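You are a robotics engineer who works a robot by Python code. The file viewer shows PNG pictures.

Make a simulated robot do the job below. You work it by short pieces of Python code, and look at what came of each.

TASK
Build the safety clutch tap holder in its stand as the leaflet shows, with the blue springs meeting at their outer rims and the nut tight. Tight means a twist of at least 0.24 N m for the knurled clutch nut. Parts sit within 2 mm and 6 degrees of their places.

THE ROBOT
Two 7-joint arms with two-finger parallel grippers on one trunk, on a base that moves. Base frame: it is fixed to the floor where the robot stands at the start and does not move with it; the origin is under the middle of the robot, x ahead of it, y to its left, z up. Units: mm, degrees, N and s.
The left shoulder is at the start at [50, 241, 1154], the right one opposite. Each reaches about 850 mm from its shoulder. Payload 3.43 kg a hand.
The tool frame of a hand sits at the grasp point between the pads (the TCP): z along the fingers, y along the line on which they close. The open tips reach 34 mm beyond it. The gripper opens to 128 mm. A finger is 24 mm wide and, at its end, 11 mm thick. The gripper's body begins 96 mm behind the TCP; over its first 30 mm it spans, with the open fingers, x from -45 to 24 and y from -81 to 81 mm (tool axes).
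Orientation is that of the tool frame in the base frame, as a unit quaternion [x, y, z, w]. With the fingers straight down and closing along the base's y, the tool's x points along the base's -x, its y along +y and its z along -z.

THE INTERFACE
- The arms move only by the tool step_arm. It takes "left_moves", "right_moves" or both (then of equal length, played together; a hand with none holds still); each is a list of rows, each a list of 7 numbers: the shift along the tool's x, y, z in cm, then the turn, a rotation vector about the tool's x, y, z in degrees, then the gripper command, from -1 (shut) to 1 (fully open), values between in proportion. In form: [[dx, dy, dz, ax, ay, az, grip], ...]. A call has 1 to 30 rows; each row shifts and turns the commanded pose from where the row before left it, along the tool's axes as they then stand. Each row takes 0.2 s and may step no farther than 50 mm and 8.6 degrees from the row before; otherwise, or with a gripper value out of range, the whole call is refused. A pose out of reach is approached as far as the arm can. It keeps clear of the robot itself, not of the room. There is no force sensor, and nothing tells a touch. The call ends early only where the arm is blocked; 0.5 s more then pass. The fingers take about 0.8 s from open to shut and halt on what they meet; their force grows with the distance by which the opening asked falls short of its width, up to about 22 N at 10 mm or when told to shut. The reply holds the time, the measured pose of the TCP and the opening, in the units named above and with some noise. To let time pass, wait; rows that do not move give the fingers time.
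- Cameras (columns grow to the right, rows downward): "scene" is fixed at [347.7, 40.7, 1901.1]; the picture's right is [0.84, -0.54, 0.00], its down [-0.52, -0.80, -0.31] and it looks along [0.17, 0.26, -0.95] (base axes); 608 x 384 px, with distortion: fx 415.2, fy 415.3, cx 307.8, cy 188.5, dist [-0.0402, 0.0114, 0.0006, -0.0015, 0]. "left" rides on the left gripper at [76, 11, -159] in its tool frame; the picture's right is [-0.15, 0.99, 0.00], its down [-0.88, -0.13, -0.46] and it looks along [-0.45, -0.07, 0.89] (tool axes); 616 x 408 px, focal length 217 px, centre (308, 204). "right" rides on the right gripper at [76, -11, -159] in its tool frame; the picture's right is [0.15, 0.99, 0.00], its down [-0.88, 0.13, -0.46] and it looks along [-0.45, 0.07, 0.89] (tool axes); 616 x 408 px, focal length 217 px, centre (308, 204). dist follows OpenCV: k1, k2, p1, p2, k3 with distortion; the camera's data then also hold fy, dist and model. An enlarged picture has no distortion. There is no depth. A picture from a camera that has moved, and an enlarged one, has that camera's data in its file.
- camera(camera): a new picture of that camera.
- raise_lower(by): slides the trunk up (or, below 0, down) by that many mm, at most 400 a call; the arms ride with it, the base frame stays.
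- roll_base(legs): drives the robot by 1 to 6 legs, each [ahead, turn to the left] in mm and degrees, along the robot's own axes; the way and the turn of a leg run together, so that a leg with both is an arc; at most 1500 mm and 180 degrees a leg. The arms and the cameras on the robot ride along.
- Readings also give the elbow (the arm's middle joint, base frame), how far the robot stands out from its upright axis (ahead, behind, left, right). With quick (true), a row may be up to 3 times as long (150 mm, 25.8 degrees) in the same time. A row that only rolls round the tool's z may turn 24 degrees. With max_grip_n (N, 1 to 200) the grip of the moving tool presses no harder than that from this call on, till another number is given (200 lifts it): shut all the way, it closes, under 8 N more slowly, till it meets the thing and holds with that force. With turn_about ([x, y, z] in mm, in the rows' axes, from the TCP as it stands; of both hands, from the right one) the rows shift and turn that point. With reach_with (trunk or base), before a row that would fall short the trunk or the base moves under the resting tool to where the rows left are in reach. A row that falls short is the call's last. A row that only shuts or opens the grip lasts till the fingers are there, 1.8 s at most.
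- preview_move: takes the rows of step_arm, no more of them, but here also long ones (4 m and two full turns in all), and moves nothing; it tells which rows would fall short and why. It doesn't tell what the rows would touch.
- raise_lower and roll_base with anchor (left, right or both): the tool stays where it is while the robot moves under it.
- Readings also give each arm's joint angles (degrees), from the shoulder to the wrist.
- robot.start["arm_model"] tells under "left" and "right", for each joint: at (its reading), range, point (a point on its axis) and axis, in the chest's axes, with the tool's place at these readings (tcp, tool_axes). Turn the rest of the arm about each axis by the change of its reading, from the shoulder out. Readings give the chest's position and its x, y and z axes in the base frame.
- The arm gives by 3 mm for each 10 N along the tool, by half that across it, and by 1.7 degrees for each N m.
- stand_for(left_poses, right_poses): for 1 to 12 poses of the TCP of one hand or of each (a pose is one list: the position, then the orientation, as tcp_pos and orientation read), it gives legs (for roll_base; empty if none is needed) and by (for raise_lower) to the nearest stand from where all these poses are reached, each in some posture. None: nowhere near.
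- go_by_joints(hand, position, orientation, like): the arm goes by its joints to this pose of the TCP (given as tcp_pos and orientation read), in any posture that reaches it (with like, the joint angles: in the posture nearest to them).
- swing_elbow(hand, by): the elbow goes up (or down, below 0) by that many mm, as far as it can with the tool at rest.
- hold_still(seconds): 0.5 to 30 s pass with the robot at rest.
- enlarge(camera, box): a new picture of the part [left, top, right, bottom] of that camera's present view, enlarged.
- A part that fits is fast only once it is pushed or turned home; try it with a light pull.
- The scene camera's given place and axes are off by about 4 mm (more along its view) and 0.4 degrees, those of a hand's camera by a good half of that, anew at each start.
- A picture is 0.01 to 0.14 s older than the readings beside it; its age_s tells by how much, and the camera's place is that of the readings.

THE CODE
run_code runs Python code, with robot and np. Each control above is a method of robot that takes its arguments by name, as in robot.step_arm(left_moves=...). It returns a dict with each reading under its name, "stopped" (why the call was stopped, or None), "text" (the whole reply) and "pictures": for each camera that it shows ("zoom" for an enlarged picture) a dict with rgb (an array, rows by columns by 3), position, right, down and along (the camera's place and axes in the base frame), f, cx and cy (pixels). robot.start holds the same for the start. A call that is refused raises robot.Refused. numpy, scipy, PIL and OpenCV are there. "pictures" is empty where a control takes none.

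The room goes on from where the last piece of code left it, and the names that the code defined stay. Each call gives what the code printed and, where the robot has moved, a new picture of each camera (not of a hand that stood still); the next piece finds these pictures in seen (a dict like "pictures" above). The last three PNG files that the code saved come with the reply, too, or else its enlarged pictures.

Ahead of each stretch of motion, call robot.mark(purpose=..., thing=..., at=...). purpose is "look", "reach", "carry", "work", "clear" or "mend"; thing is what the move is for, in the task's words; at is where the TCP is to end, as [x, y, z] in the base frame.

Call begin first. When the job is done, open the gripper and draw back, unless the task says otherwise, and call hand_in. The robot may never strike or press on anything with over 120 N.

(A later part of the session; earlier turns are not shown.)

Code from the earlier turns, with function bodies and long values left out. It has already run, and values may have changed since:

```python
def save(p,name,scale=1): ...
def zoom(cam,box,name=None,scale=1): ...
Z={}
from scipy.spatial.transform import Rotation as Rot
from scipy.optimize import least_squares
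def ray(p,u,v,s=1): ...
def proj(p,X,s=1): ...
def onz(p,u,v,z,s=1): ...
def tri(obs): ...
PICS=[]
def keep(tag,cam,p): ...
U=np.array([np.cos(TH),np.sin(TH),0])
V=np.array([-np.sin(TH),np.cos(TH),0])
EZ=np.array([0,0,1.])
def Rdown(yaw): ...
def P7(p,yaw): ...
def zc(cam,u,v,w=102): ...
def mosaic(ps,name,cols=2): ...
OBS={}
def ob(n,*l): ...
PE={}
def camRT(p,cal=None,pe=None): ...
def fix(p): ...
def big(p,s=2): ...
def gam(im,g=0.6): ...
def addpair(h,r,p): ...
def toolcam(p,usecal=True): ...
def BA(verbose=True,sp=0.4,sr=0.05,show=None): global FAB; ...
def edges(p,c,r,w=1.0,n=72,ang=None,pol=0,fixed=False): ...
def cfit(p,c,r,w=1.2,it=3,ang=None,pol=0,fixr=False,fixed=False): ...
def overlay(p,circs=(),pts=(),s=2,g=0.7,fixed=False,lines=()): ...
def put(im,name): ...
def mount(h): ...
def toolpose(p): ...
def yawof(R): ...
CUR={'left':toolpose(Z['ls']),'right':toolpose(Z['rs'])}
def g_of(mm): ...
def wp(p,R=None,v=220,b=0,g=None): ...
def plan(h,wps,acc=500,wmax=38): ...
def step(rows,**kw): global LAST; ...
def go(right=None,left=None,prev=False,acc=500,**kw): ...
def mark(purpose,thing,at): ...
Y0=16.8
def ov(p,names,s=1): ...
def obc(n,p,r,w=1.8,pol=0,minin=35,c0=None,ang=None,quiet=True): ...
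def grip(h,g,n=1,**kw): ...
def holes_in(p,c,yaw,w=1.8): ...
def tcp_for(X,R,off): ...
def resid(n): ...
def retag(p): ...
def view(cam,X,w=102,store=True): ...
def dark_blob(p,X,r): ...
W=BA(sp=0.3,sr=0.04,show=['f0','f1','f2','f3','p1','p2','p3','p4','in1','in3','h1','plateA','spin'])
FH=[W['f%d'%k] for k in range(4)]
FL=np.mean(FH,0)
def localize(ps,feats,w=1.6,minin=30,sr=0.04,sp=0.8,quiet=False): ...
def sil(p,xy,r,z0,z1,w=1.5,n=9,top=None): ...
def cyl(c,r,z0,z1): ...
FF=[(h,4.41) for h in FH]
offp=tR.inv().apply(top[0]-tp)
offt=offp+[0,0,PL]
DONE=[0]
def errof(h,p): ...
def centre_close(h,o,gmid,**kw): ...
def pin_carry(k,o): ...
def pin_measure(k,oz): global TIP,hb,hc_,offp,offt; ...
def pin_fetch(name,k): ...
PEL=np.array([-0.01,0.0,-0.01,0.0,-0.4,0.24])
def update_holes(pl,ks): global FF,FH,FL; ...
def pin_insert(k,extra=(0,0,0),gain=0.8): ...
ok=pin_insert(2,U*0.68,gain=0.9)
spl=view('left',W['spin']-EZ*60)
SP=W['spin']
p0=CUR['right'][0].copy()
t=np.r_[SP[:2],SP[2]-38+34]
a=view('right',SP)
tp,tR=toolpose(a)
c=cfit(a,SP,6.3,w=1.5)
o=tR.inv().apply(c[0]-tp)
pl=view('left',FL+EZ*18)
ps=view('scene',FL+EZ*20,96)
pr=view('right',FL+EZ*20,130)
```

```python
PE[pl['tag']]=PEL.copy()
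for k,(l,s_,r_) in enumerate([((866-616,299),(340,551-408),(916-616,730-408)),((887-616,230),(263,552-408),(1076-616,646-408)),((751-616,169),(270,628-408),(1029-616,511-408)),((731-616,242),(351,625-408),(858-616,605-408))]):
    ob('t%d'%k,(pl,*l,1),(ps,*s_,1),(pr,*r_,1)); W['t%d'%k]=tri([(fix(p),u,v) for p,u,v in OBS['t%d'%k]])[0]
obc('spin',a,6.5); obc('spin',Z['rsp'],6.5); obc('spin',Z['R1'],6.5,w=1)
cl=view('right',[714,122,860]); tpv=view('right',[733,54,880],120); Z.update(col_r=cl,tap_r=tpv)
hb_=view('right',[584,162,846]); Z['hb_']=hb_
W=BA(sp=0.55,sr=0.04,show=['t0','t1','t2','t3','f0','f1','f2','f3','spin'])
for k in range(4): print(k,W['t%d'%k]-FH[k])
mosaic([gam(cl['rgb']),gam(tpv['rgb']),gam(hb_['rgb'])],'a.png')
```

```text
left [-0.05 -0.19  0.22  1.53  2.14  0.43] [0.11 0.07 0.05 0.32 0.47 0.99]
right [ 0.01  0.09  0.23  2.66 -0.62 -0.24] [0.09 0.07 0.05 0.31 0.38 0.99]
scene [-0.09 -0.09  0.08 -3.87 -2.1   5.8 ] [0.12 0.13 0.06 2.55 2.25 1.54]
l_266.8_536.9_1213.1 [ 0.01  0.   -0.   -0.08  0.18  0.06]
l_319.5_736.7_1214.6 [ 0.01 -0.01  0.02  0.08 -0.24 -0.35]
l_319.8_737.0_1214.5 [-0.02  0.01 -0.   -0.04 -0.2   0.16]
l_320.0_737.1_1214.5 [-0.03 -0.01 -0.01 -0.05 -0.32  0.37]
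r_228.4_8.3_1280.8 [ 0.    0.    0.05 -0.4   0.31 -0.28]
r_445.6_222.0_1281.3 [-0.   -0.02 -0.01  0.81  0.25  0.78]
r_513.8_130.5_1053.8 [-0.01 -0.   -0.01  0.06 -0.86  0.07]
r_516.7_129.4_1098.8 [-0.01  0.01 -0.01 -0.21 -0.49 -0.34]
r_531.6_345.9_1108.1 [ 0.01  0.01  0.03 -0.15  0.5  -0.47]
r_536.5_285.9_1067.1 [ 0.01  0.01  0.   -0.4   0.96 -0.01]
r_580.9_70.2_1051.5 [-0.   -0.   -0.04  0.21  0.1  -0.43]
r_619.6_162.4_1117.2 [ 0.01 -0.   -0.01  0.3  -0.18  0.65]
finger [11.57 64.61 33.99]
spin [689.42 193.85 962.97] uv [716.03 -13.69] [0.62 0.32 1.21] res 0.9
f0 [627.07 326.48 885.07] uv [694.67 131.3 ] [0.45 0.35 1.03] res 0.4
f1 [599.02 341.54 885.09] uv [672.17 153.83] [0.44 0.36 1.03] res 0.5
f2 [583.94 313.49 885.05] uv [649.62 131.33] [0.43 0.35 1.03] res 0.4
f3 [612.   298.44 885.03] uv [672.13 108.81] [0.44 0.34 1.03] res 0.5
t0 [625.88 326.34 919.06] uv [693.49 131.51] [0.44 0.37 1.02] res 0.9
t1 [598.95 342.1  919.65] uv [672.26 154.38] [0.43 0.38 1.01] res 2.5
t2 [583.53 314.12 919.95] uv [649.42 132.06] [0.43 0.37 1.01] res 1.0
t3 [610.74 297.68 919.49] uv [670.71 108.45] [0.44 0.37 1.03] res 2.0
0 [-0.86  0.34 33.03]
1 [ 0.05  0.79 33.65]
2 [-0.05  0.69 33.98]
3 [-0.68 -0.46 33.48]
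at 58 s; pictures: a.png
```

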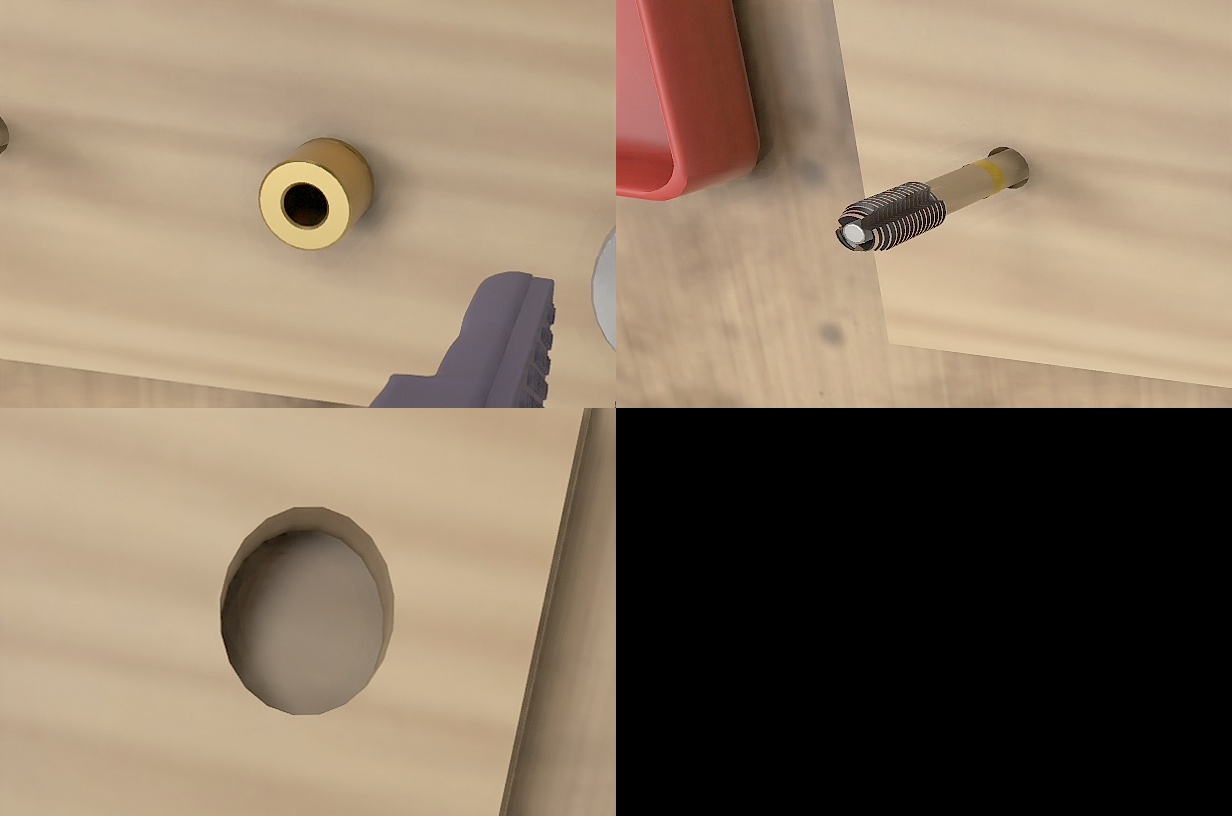

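```python
FH=[W['f%d'%k] for k in range(4)]; FL=np.mean(FH,0); PEL=PE['l_319.8_737.0_1214.5'].copy()
FH=[Rot.from_euler('z',-0.52,degrees=True).apply(h-FL)+FL+[-0.1,0.24,0] for h in FH]; FL=np.mean(FH,0); FF=[(h,4.41) for h in FH]
ST=np.mean([W[k] for k in ['in1','in2','in3','in4']],0); print(FL,ST)
tp,tR=toolpose(a); c=cfit(a,W['spin'],6.5,w=1); o=tR.inv().apply(c[0]-tp); print(o)
mark('reach','spindle',CUR['right'][0])
r=centre_close('right',o,30); p0=CUR['right'][0].copy()
if 16<r['right_opening']<21.5:
    hov=np.r_[FL[:2],p0[2]+103]
    mark('carry','spindle',hov)
    go(right=[wp(p0+EZ*24,Y0,v=60),wp(p0+EZ*118,Y0,v=180,b=40),wp(hov+EZ*15,Y0,v=180,b=14),wp(hov,Y0,v=70)])
    hb=view('right',hov-EZ*70,130); hl=view('left',hov-EZ*120); ht=view('right',hov)
    put(gam(big(hb)),'a.png'); put(gam(big(hl)),'b.png')
```

```text
[605.41 320.23 885.06] [605.22 319.94 867.29]
[ 0.31 -1.26 -3.76]
right read [690.3, 192.6, 959.0] [-0.145, 0.989, -0.001, 0.001] open 19.5 q [96.5, 28.1, -91.2, 98.5, -84.2, 91.1, -108.4] t 59.4 chest z 1155.1
right read [605.2, 321.2, 1060.4] [-0.145, 0.989, -0.001, 0.001] open 19.5 q [107.5, 2.8, -84.8, 82.2, -73.4, 98.2, -97.3] t 62.0 chest z 1154.3
 aim [ 605.41  320.23 1061.89] rows 11
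at 62 s; pictures: scene, right, a.png, b.png
```

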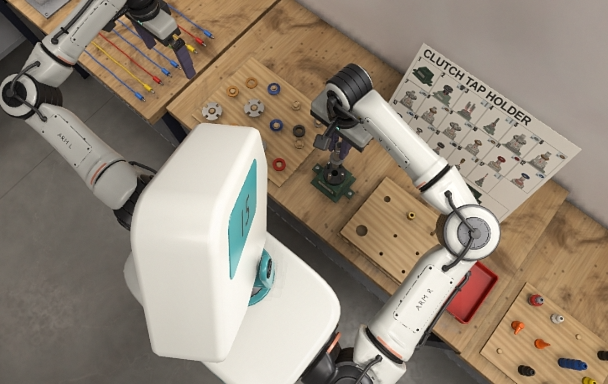

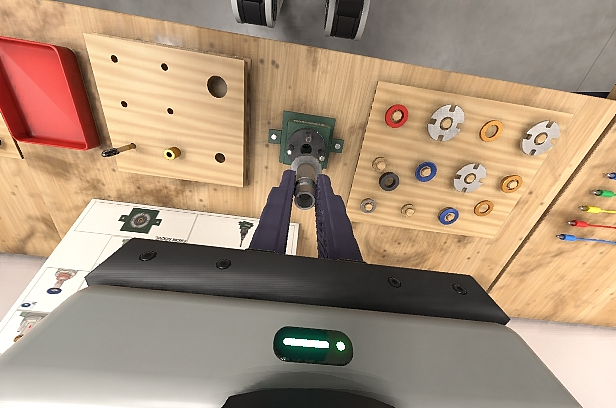

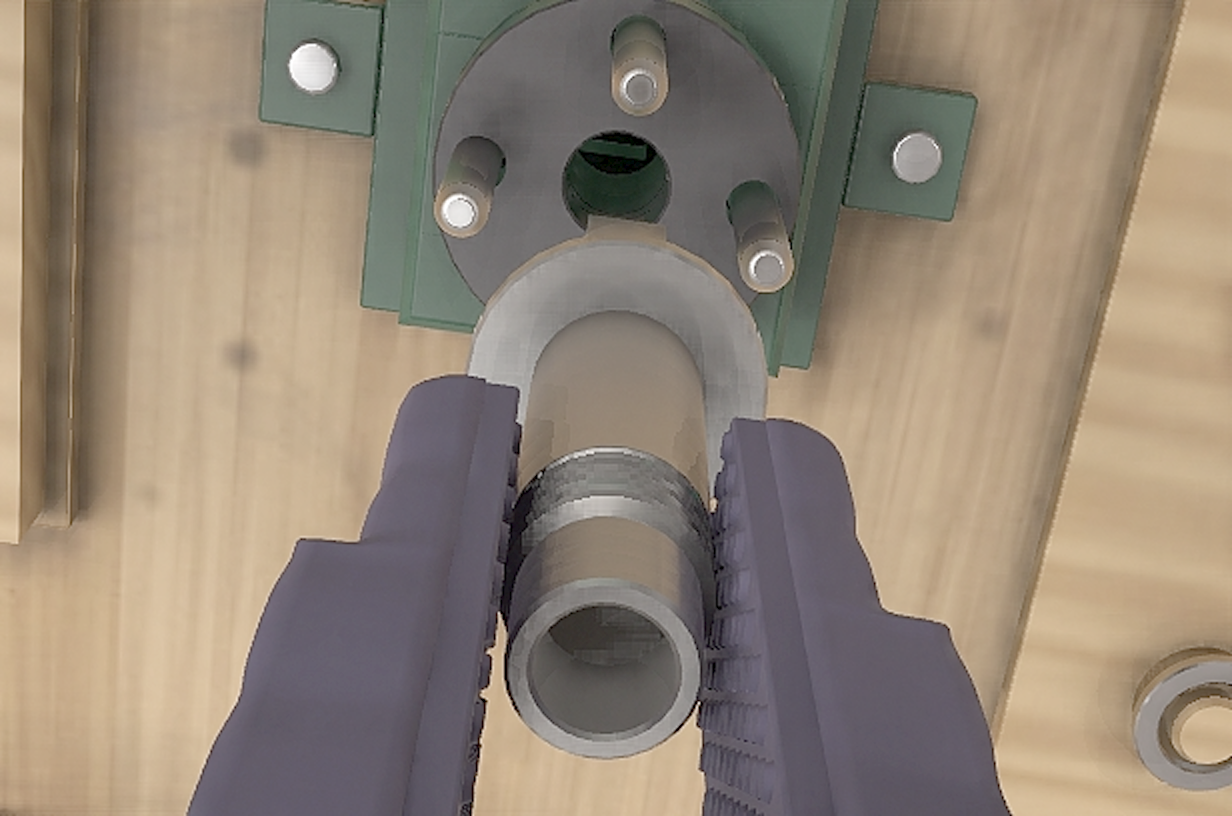

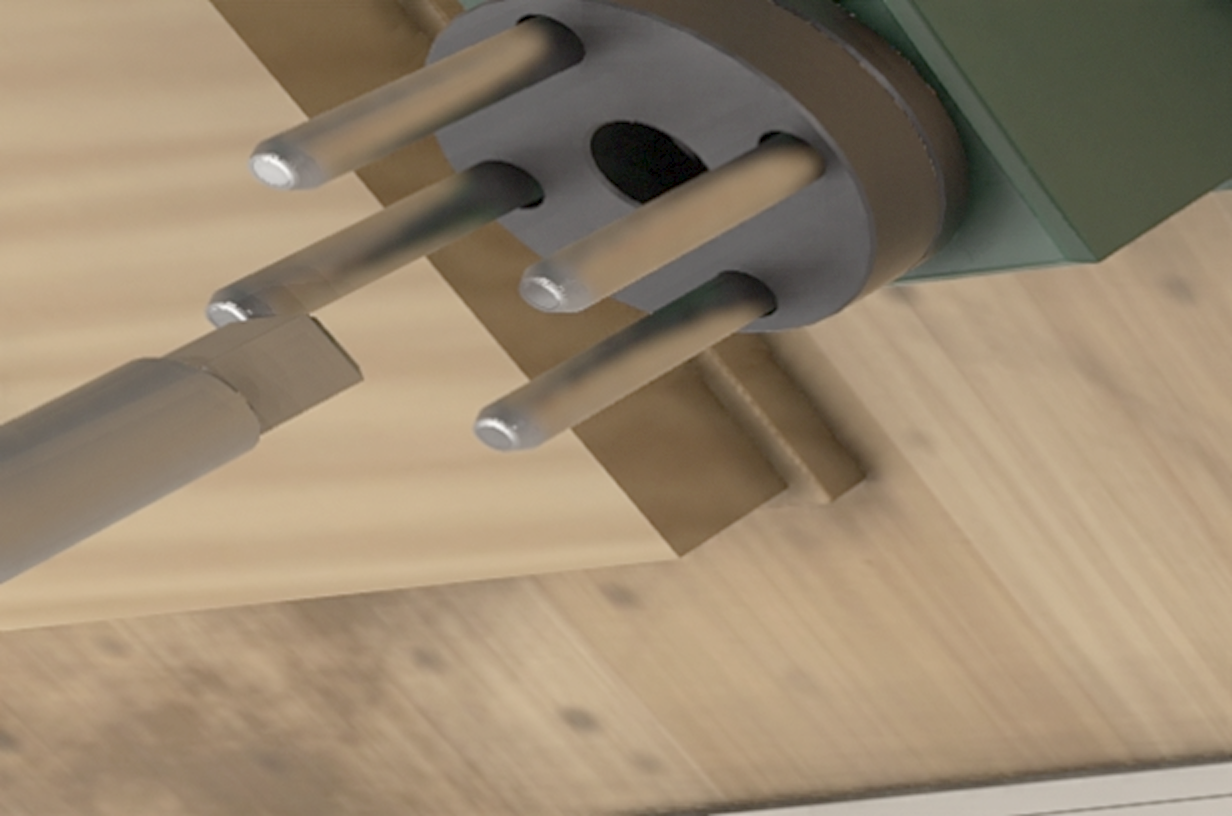

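```python
def locpts(obs,sr=0.04,sp=0.8,sig=0.5,quiet=False):
    """pose error of one camera pose from (picture, world point, u, v)"""
    tag=obs[0][0]['tag']
    def res(x):
        out=[]
        for p,X,u,v in obs:
            R,t=camRT(p,None,x); q=R.T@(np.asarray(X)-t); out+=list((np.array([p['cx'],p['cy']])+p['f']*q[:2]/q[2]-[u,v])/sig)
        return np.r_[out,x[:3]/sr,x[3:]/sp]
    s=least_squares(res,PE.get(tag,np.zeros(6)),loss='soft_l1',f_scale=1.5); PE[tag]=s.x
    if not quiet: print('loc',tag,len(obs),s.x,'res px',(np.hypot(*s.fun[:-6].reshape(-1,2).T)*sig).round(1))
def cobs(p,X,r,w=1.5,pol=0,ang=None,minin=30):
    c,rr,e,k=cfit(p,X,r,w=w,pol=pol,ang=ang)
    if k<minin or e>0.15: return []
    return [(p,X,*proj(fix(p),c))]
TT=[W['t%d'%k] for k in range(4)]
PE[hl['tag']]=PEL.copy()
o_=sum([cobs(hb,TT[k],2.5) for k in (1,2,3)],[])+cobs(hb,FL,8.9,ang=np.arange(90,310,5),minin=20)
for n in ['red','plateA']:
    p=view('right',W[n]); o_+=cobs(p,W[n],7.0,w=1.3)
locpts(o_)
tp,tR=toolpose(hb); print(tp,tp-CUR['right'][0],tR.apply([0,0,100]),yawof(tR))
C1,e=tri([(fix(hb),666,224,2),(fix(hl),311,315,2)]); print(C1,e)
C2=onz(fix(hb),588,215,C1[2],2); C3=onz(fix(hl),362,379,C1[2],2)
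print('sides',np.linalg.norm(C1-C2),np.linalg.norm(C3-C1),np.degrees(np.arctan2(*(C1-C2)[1::-1]))-90,np.degrees(np.arctan2(*(C3-C1)[1::-1])),'centre-FL',(C2+C3)/2-FL)
top=cfit(ht,tp+tR.apply([0,0,-3.8]),6.5,w=1); print('top',top,top[0]-FL)
nrm,o=sil(hl,FL,8,C1[2]+17,C1[2]+36,w=2); print(nrm,o.T)
fl=cfit(hb,np.r_[top[0][:2],top[0][2]-75],17.5,w=2,ang=np.arange(130,265,3)); print('flange',fl,fl[0]-FL)
```

```text
loc r_535.2_286.1_1220.1 6 [ 0.04 -0.02 -0.02  0.21  1.15 -0.58] res px [2.4 3.5 1.  1.  0.8 0.1]
[ 604.7   320.27 1060.83] [-0.7   0.05 -1.07] [   0.16   -0.17 -100.  ] 16.855397461849066
[597.75 324.56 930.3 ] [0.46, 0.46]
sides 11.141028145541357 11.017147539649269 16.009057749008733 12.404960962812623 centre-FL [-0.74  0.16 45.24]
top (array([ 604.21,  319.72, 1064.63]), 6.51, 0.021, 55) [ -1.19  -0.5  179.57]
[0.83 0.56 0.  ] [[947.3  949.68 952.05 954.43 956.8  959.18 961.55 963.93 966.3 ]
 [ -0.47  -0.4   -0.4   -0.47  -0.47  -0.47  -0.47  -0.47  -1.53]
 [ -0.27  -0.27  -0.33  -1.27   0.93  -2.    -2.    -2.    -2.  ]]
flange (array([603.42, 319.93, 989.63]), 17.46, 0.033, 34) [ -1.99  -0.29 104.57]
at 62 s; pictures: 251_zoom.png, 253_zoom.png
```

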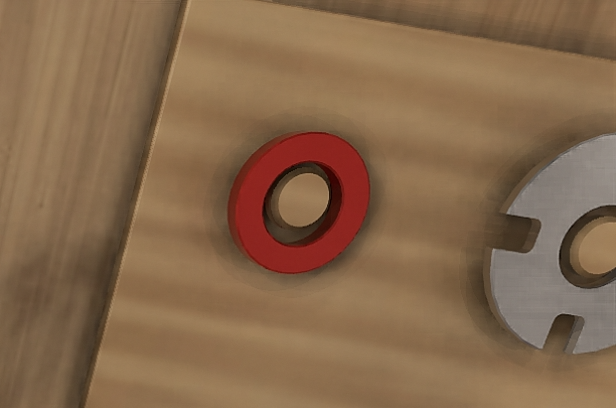

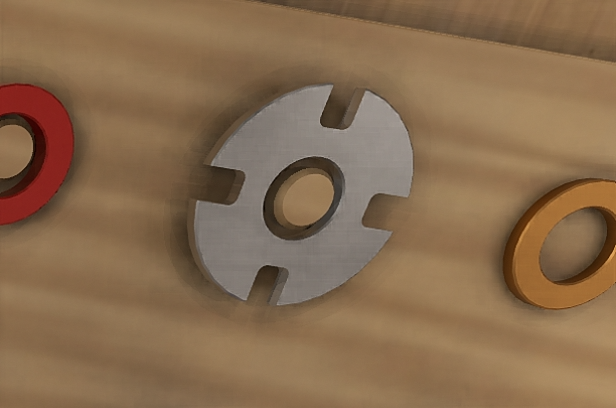

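```python
locpts(o_[3:])
tp,tR=toolpose(hb)
for k in (1,2,3): TT[k]=cfit(hb,np.r_[TT[k][:2],919.6],2.5,w=1.2)[0]; print(k,TT[k]-FH[k])
C1,e=tri([(fix(hb),666,224,2),(fix(hl),311,315,2)]); C2=onz(fix(hb),588,215,C1[2],2); d=(C1-C2)/np.linalg.norm(C1-C2)
tip=(C1+C2)/2+5.5*np.array([d[1],-d[0],0]); print(e,'tip-FL',tip-FL)
offs=tR.inv().apply(tip-tp); print(offs)
p,R=CUR['right']; q=p+FL-tip+EZ*3
mark('carry','spindle',q); go(right=[wp(q+EZ*20,R,v=60),wp(q,R,v=40)])
def loc_stand(p,pins=(1,2,3),bore=True,pegs=('red','plateA')):
    o_=sum([cobs(p,TT[k],2.5,w=1.8) for k in pins],[])
    if bore: o_+=cobs(p,FL,8.9,w=1.8,ang=np.arange(110,290,5),minin=16)
    for n in pegs: o_+=cobs(view(p['cam'],W[n]),W[n],7.0,w=1.6)
    locpts(o_)
hb=view('right',FL+EZ*25,110); hl=view('left',FL+EZ*10); PE[hl['tag']]=PEL.copy()
loc_stand(hb); tp,tR=toolpose(hb); tip=tp+tR.apply(offs); print('tip-FL',tip-FL,'tilt',tR.apply([0,0,100])[:2],yawof(tR))
sq=[tip+5.5*(a_*U+b_*V) for a_,b_ in [(-1,-1),(-1,1),(1,1),(1,-1)]]
put(overlay(hb,[(FL,8.5)],lines=[(sq[i],sq[(i+1)%4]) for i in range(4)]),'a.png'); put(overlay(hl,[(FL,8.5)],lines=[(sq[i],sq[(i+1)%4]) for i in range(4)]),'b.png')
```

```text
loc r_535.2_286.1_1220.1 3 [ 0.   -0.01  0.01  0.42  1.52 -0.47] res px [0.2 0.3 0.4]
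1 [ 0.38  0.44 34.51]
2 [ 0.13  0.32 34.55]
3 [-0.81 -1.   34.57]
[0.33, 0.33] tip-FL [-0.76  0.75 45.35]
[  0.2   0.8 130.5]
right read [606.4, 320.6, 1017.4] [-0.145, 0.989, -0.001, 0.0] open 19.5 q [103.5, 3.5, -87.6, 85.3, -76.8, 94.4, -96.2] t 63.5 chest z 1154.3
 aim [ 606.16  319.47 1019.54] rows 5
loc r_536.3_287.5_1177.9 5 [ 0.01 -0.01  0.    0.11  0.43 -1.09] res px [3.2 0.3 0.8 0.5 0.2]
tip-FL [0.4  0.7  2.58] tilt [ 0.27 -0.35] 16.862480158321997
at 63 s; pictures: scene, right, a.png, b.png
```

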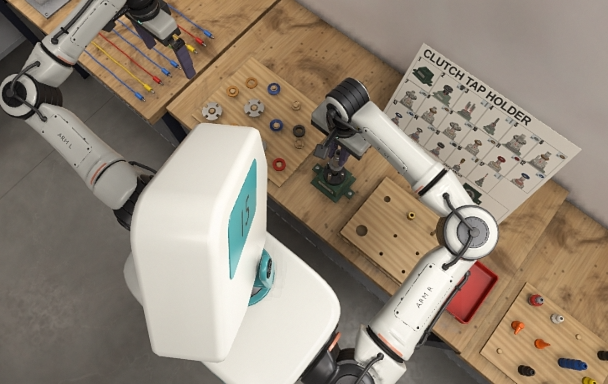

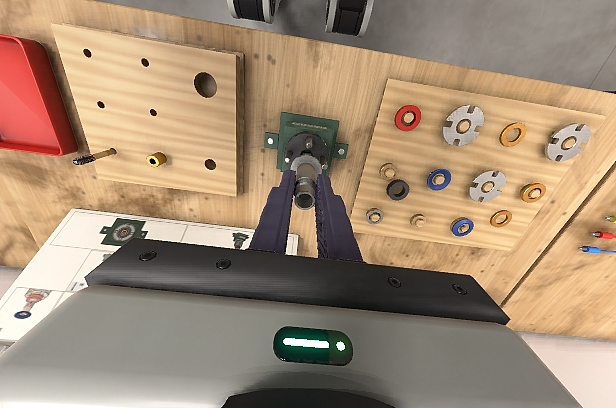

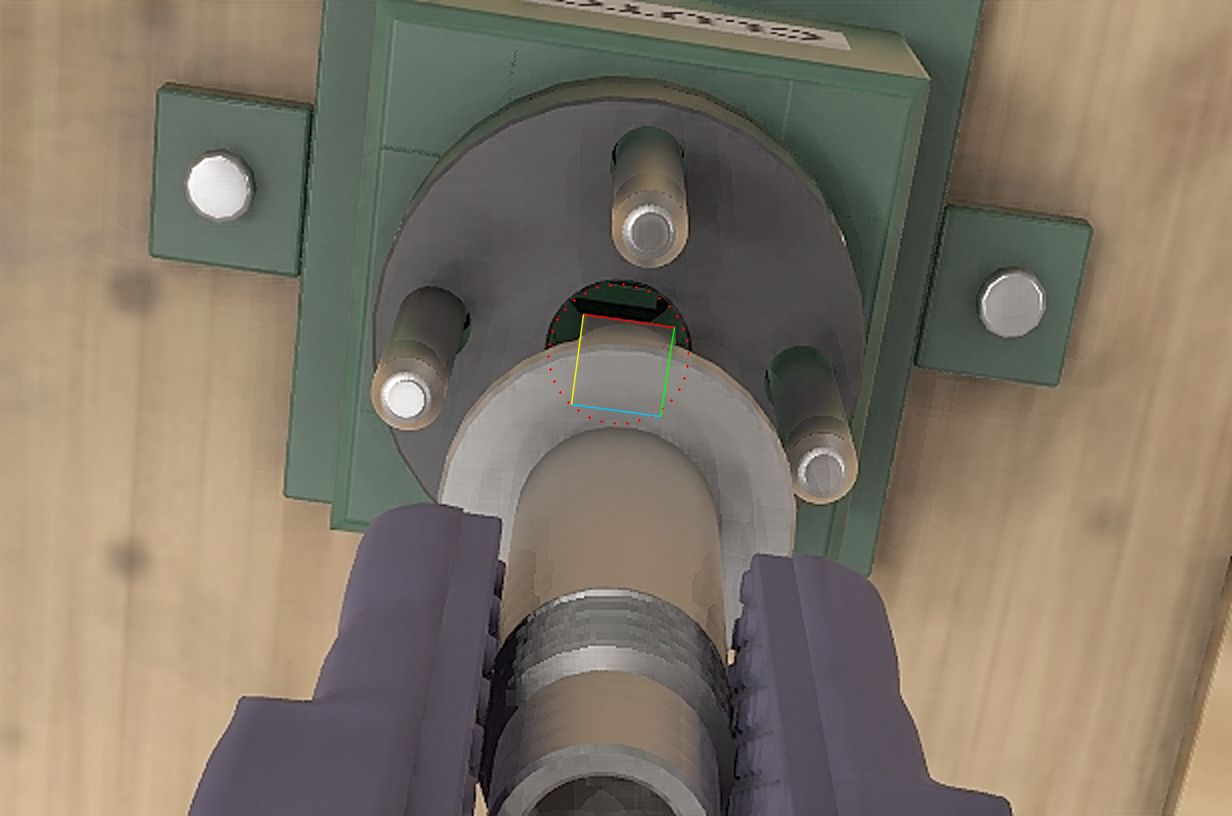

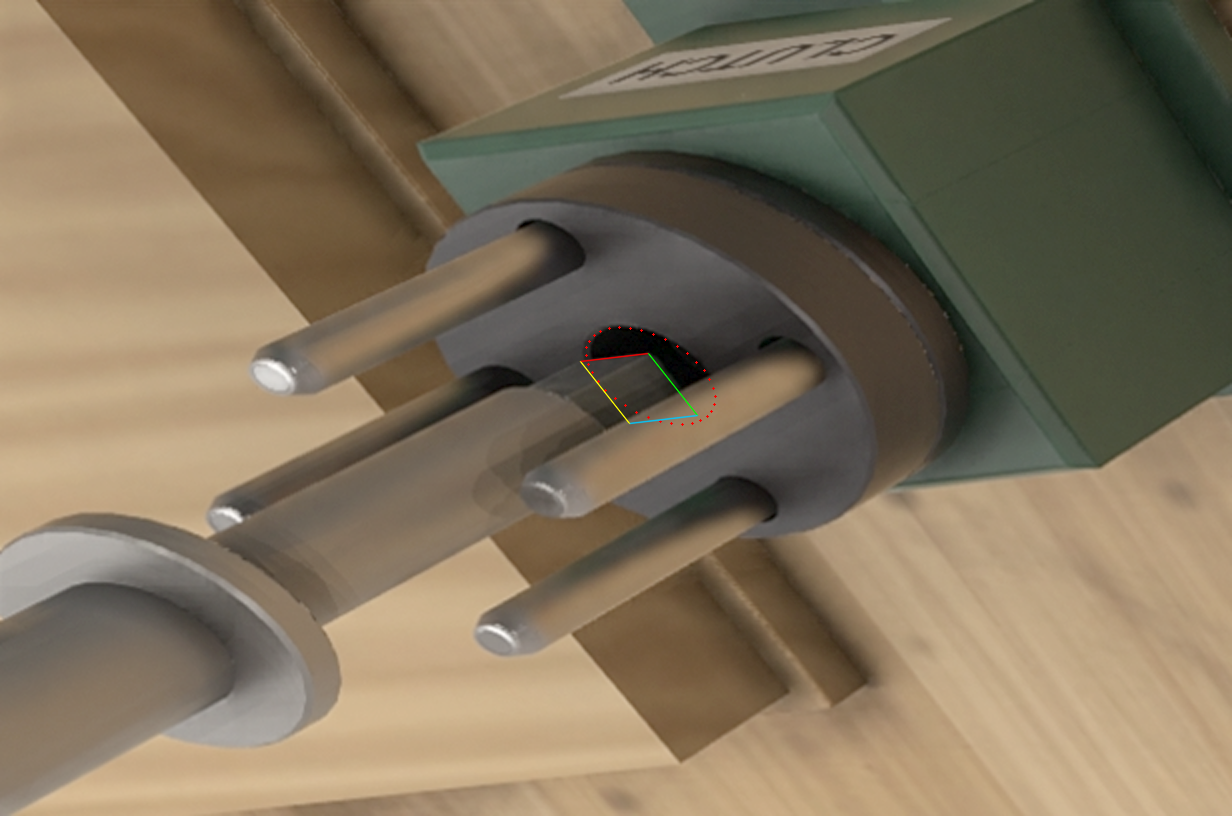

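```python
p,R=CUR['right']; q=p+(FL-tip)*[0.8,0.8,1]   # tip at the mouth
mark('carry','spindle',q-EZ*55)
go(right=[wp(q+EZ*1.5,R,v=8,b=0.5),wp(q-EZ*4,R,v=10),wp(q-EZ*12,R,v=22),wp(q-EZ*24,R,v=15)])
def spindle_state():
    global hb,hl,tip
    hb=view('right',FL+EZ*35,120); hl=view('left',FL+EZ*15); PE[hl['tag']]=PEL.copy()
    o_=cobs(hb,FL,29.75,w=1.5,ang=np.arange(110,285,3),minin=20)
    for n in ('red','plateA'): o_+=cobs(view('right',W[n]),W[n],7.0,w=1.6)
    locpts(o_); tp,tR=toolpose(hb); tip=tp+tR.apply(offs); t=cfit(view('right',tp),tp+tR.apply([0,0,-3.8]),6.5,w=1)
    print('tip-FL',tip-FL,'tilt',tR.apply([0,0,100])[:2],'top in tool',tR.inv().apply(t[0]-tp),t[1])
    mosaic([gam(hb['rgb']),gam(hl['rgb'])],'a.png')
spindle_state()
```

```text
right read [605.1, 319.9, 992.3] [-0.145, 0.989, 0.001, 0.0] open 19.5 q [102.0, 4.2, -90.5, 87.1, -78.0, 90.9, -95.8] t 66.0 chest z 1154.2
 aim [605.85 318.92 992.97] rows 10
loc r_536.4_284.8_1151.2 3 [-0.01 -0.02  0.    1.27  0.56 -0.87] res px [0.1 0.6 0.5]
tip-FL [  0.46  -0.39 -24.02] tilt [-0.14  0.14] top in tool [ 0.51 -0.32 -3.8 ] 6.43
at 66 s; pictures: scene, right, a.png
```

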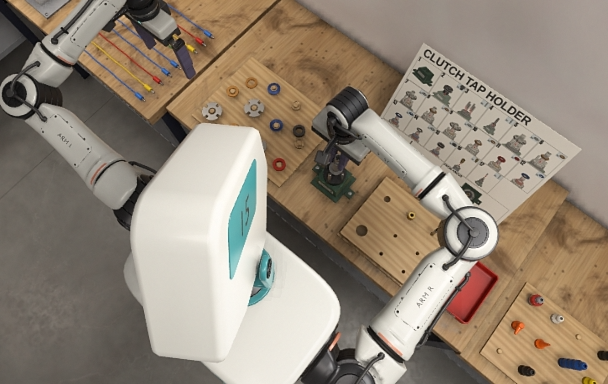

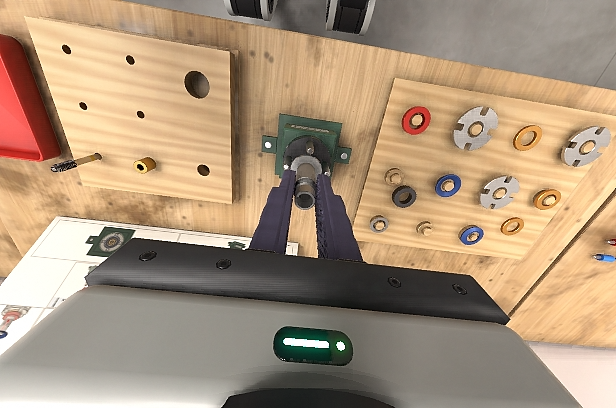

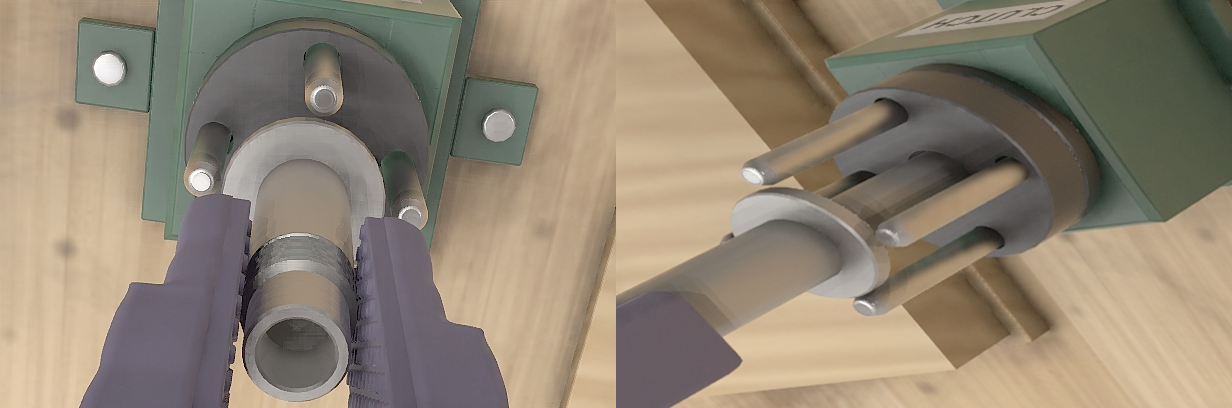

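```python
p,R=CUR['right']; q=p+np.array([-0.3,0.1,0])
mark('carry','spindle',q-EZ*31.5)
go(right=[wp(q-EZ*19,R,v=30),wp(q-EZ*34,R,v=14)])
spindle_state()
```

```text
right read [606.9, 320.0, 961.0] [-0.146, 0.989, -0.002, 0.002] open 19.5 q [99.2, 4.0, -92.9, 88.2, -81.0, 88.3, -95.0] t 68.1 chest z 1154.3
 aim [605.55 319.02 958.97] rows 9
loc r_536.2_286.5_1119.5 3 [ 0.05  0.01 -0.06 -0.5  -0.44  0.22] res px [2.3 3.2 1.5]
tip-FL [  0.59  -0.94 -54.27] tilt [ 0.57 -0.25] top in tool [ 0.37 -0.32 -3.8 ] 6.42
at 68 s; pictures: scene, right, a.png
```

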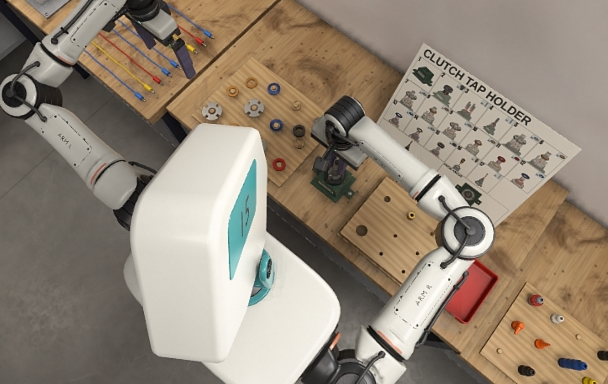

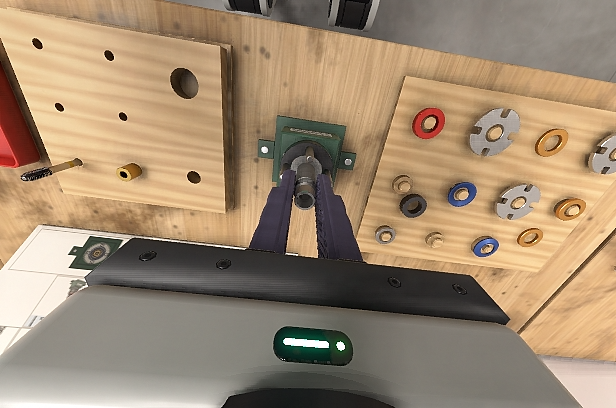

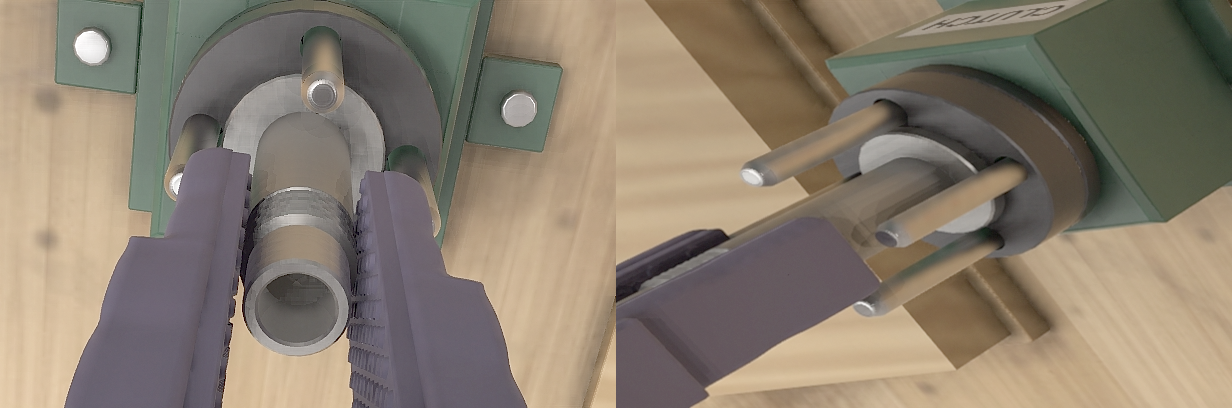

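```python
def mfit(ps,c,r,ang=None,w=1.2,it=3,fitr=True,rep=True):
    """one level circle (x,y,z,r) from several pictures"""
    c=np.array(c,float)
    for k in range(it):
        O=[];D=[];I=[]
        for i,p in enumerate(ps):
            E=edges(p,c,r,w if k==0 else 0.6,ang=ang(p) if callable(ang) else ang)
            if len(E)<10: continue
            o=fix(p)['position']; O+=[o]*len(E); D+=list(E[:,:3]-o); I+=[i]*len(E)
        O=np.array(O);D=np.array(D);I=np.array(I); r0=r
        def f(x):
            P=O+D*((x[2]-O[:,2])/D[:,2])[:,None]; return np.hypot(P[:,0]-x[0],P[:,1]-x[1])-(x[3] if fitr else r0)
        s=least_squares(f,np.r_[c,r],loss='soft_l1',f_scale=0.2); s=least_squares(f,s.x,loss='cauchy',f_scale=0.15); c=s.x[:3]; r=s.x[3] if fitr else r0
    return c,round(float(r),2),[round(float(np.median(np.abs(s.fun[I==i]))),2) for i in sorted(set(I))]
def pics_of(X,r=20,tags=None):
    out=[];seen_=set()
    for p in PICS:
        if p['cam']!='scene' and p['tag'] not in PE: continue
        if tags and not any(p['tag'].startswith(t) for t in tags): continue
        uv=proj(fix(p),np.asarray(X)+r*np.array([[1,0,0],[-1,0,0],[0,1,0],[0,-1,0]]))
        if uv.min()>0 and uv[:,0].max()<p['rgb'].shape[1] and uv[:,1].max()<p['rgb'].shape[0] and p['tag'] not in seen_: out.append(p); seen_.add(p['tag'])
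    return out
EARLY=['s0','l_266','l_319.5','r_228','r_445']
G0={'plateA':(W['plateA']-EZ*1,30),'plateB':(W['plateB']-EZ*1,30),'plateC':(W['plateC']-EZ*1,30),'red':(W['red']+EZ*2,19.5),'orP':(W['orP']-EZ*1,17.8),'sprA':(W['sprA']-EZ*1,20),'sprB':(W['sprB']-EZ*4,20),'orA':(np.array([453.5,603,829]),17.8),'orB':(np.array([573.5,705.5,829]),17.8)}
PT={}
for n,(c,r) in G0.items():
    ps=pics_of(c,r*0.8,EARLY); PT[n]=mfit(ps,c,r,w=2.2,it=4); print(n,W.get(n),PT[n],[p['tag'][:7] for p in ps])
put(overlay(hl,[(FL+EZ*4,17.5),(FL,17.5)]),'a.png')
ims=[]
for k in ['r1','la','lb','lc']: ims.append(overlay(Z[k],[(PT[n][0],PT[n][1]) for n in PT],s=1))
mosaic(ims,'b.png')
```

```text
plateA [477.91 516.69 841.29] (array([478.15, 517.15, 840.2 ]), 28.45, [0.27, 0.13, 0.16, 0.15, 0.05]) ['s0', 'l_266.8', 'r_228.4', 'r_445.6', 'l_319.5']
plateB [534.31 622.25 842.25] (array([534.98, 622.63, 840.5 ]), 28.81, [0.22, 0.14, 0.11, 0.28, 0.2]) ['s0', 'l_266.8', 'r_228.4', 'r_445.6', 'l_319.5']
plateC [428.84 679.3  841.69] (array([429.13, 679.79, 840.57]), 28.42, [0.28, 0.16, 0.16, 0.17, 0.05]) ['s0', 'l_266.8', 'r_228.4', 'r_445.6', 'l_319.5']
red [502.57 435.34 841.37] (array([502.86, 434.17, 842.83]), 18.99, [0.14, 0.24, 0.21, 0.22, 0.16]) ['s0', 'l_266.8', 'r_228.4', 'r_445.6', 'l_319.5']
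orP [509.93 704.17 842.1 ] (array([510.48, 704.03, 840.6 ]), 17.55, [0.19, 0.25, 0.13, 0.36, 0.12]) ['s0', 'l_266.8', 'r_228.4', 'r_445.6', 'l_319.5']
sprA [559.26 541.26 840.74] (array([559.66, 541.63, 839.65]), 18.99, [0.4, 0.14, 0.08, 0.06, 0.12]) ['s0', 'l_266.8', 'r_228.4', 'l_319.5', 'r_445.6']
sprB [616.23 646.86 841.39] (array([616.31, 647.4 , 837.58]), 18.95, [0.35, 0.09, 0.05]) ['s0', 'r_228.4', 'l_319.5']
orA None (array([454.01, 601.79, 831.84]), 17.63, [0.32, 0.27, 0.18, 0.16, 0.11]) ['s0', 'l_266.8', 'r_228.4', 'r_445.6', 'l_319.5']
orB None (array([572.48, 704.17, 832.37]), 17.73, [0.27, 0.27, 0.19, 0.08]) ['s0', 'l_266.8', 'r_228.4', 'l_319.5']
at 68 s; pictures: a.png, b.png
```

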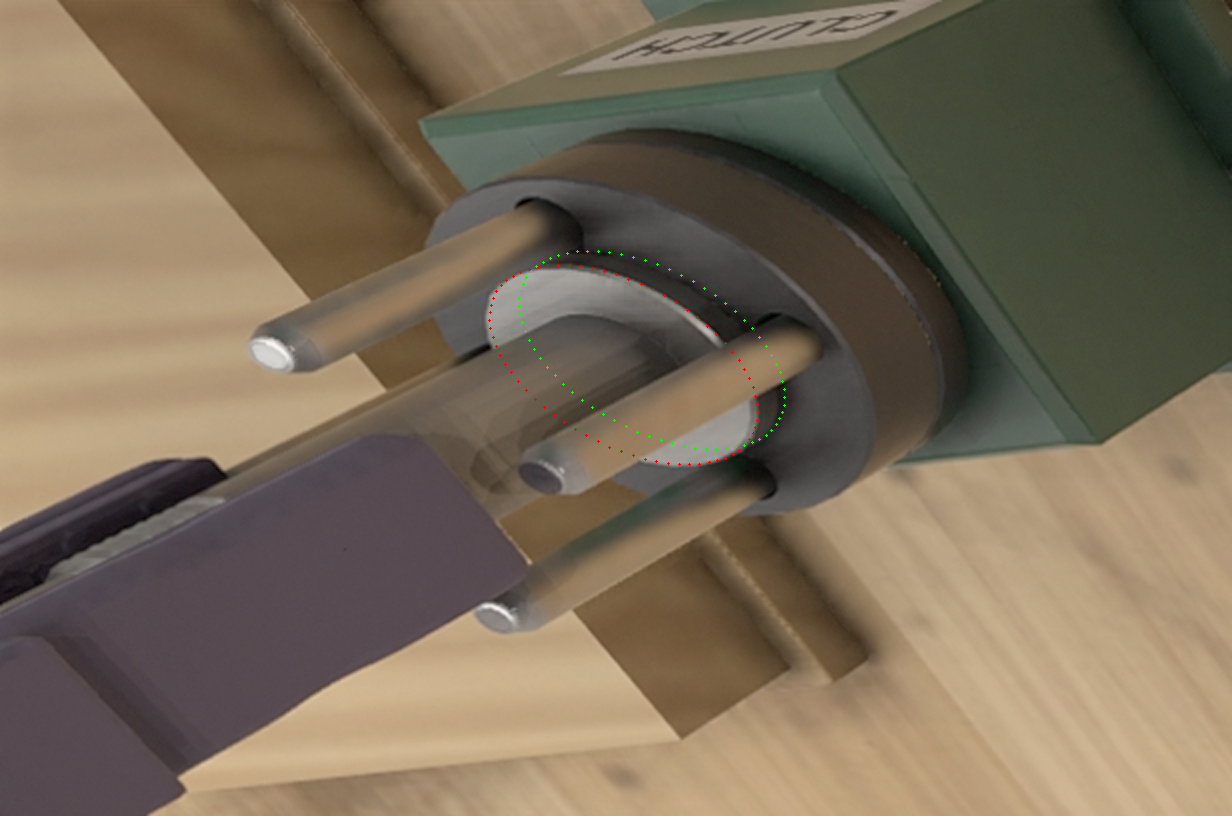

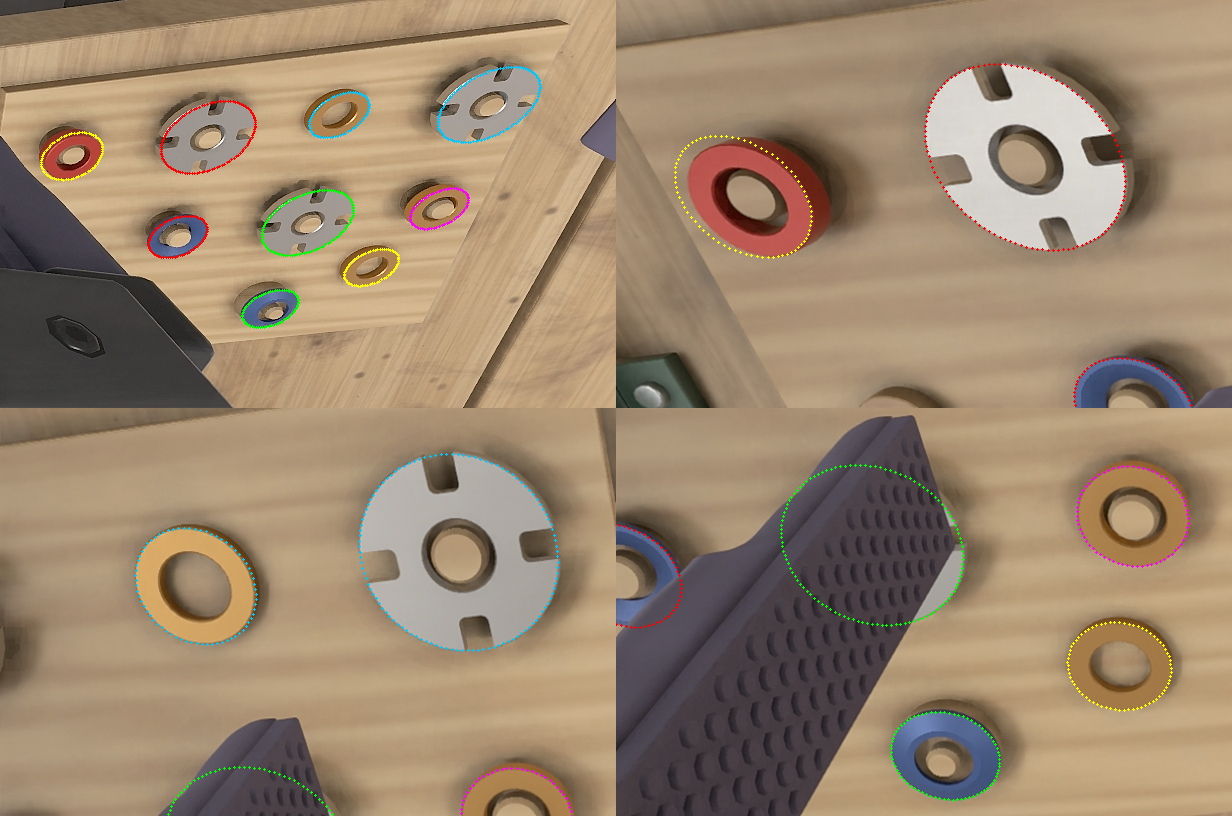

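```python
def uvz(u,v,z): return u*U+v*V+z*EZ
def sim_cam(h,p,R):
    q=toolcam(dict(cam=h,f=217,cx=308,cy=204)); return dict(position=p+R.apply(q['position']),right=R.apply(q['right']),down=R.apply(q['down']),along=R.apply(q['along']),f=217,cx=308,cy=204)
def Rtilt(yaw,tilt): return Rot.from_rotvec(np.radians(tilt)*U)*Rdown(yaw)
for (u,v,z,t) in [(700,-110,1000,0),(700,-100,980,15),(690,-90,960,25),(700,-90,970,20)]:
    R=Rtilt(Y0,t); q=sim_cam('right',uvz(u,v,z),R)
    print((u,v,z,t),R.apply([0,0,1])@V,'cam',q['position']@U,q['position']@V,q['position'][2],[proj(q,np.r_[FL[:2],zz]).round(0) for zz in (885,930,965,1010)])
YL=Y0-45
CUR['left']=toolpose(hl); print(CUR['left'][0],yawof(CUR['left'][1]))
tA=PT['plateA'][0]+EZ*28
go(left=[wp(tA+EZ*80,YL,b=40,g=g_of(74)),wp(tA+EZ*20,YL,v=150),wp(np.r_[FL[:2],1020],YL),wp(np.r_[FL[:2],921],YL)],prev=True)
RP=uvz(700,-90,970); RR=Rtilt(Y0,20)
go(right=[wp(np.r_[FL[:2],1030],Y0,b=20),wp(RP+EZ*20+V*60,RR,b=30),wp(RP,RR)],prev=True)
```

```text
(700, -110, 1000, 0) 0.0 cam 623.233170640842 -119.31654947903398 1158.682632517637 [array([493., 165.]), array([523., 177.]), array([555., 190.]), array([613., 212.])]
(700, -100, 980, 15) 0.2588190451025208 cam 623.233170640842 -150.06918317626793 1130.8643524925094 [array([446., 154.]), array([474., 164.]), array([502., 173.]), array([550., 190.])]
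(690, -90, 960, 25) 0.42261826174069944 cam 613.233170640842 -165.50583966420274 1099.877961571959 [array([420., 156.]), array([448., 166.]), array([475., 175.]), array([519., 191.])]
(700, -90, 970, 20) 0.3420201433256688 cam 623.2331706408419 -153.0273495136117 1115.9264512355858 [array([431., 151.]), array([459., 161.]), array([487., 170.]), array([533., 186.])]
[ 397.62  750.07 1056.65] 17.972908976289588
left 19 left hand would fall short: row 14, 15, 16, 18, 19 (row 14: the arm would meet the other arm; short by 14.0 mm and 0.0 degrees; no clear posture reaches the last pose from here; it does with the base -100.0 mm ahead and 0.0 to the left; it does with the tool turned by [-26.0, 14.0, 0.0] degrees about the base axes; with reach_with the robot looks for a place from which the rows are in reach)
right 9 every row is in reach
at 68 s; pictures: scene
```

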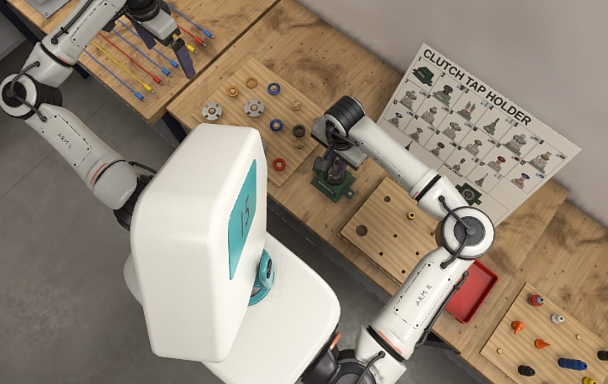

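```python
p0=CUR['right'][0].copy()
mark('clear','spindle',p0+EZ*50)
step({'right':[[0,0,-0.2,0,0,0,-1.0],[0,0,0,0,0,0,g_of(38)]]}); CUR['right']=(p0+EZ*2,CUR['right'][1])
mark('reach','steel plate',tA+EZ*20)
go(right=[wp(np.r_[p0[:2],1030],Y0,v=120,b=20),wp(RP+EZ*20+V*60,RR,b=30),wp(RP,RR,v=150)],left=[wp(tA+EZ*90,YL,b=50,g=g_of(74)),wp(tA+EZ*20,YL,v=130)])
a=view('left',PT['plateA'][0]); sr=view('right',FL+EZ*40,130); ss=view('scene',FL+EZ*40,96); sl=view('left',FL+EZ*40,140)
Z.update(pa=a,sr0=sr,ss0=ss,sl0=sl)
mosaic([overlay(a,[(PT['plateA'][0],28.5)],s=1),gam(sr['rgb']),gam(ss['rgb']),gam(sl['rgb'])],'a.png')
```

```text
right read [607.0, 320.0, 960.9] [-0.146, 0.989, -0.002, 0.002] open 37.7 q [99.2, 4.0, -92.9, 88.2, -81.0, 88.3, -95.0] t 69.0 chest z 1154.2
right read [696.7, 116.8, 969.6] [-0.144, 0.974, 0.172, -0.022] open 37.7 q [88.8, 54.8, -81.7, 110.0, -77.4, 80.2, -123.8] t 71.7 chest z 1155.0
left read [478.8, 515.9, 886.8] [0.241, 0.97, 0.001, 0.0] open 74.4 q [-42.2, 129.3, 25.2, 128.1, 100.0, -55.0, 11.7] t 71.7 chest z 1155.0
 aim [696.14 116.16 970.  ] rows 11
 aim [478.15 517.15 888.2 ] rows 11
at 72 s; pictures: scene, right, left, a.png
```

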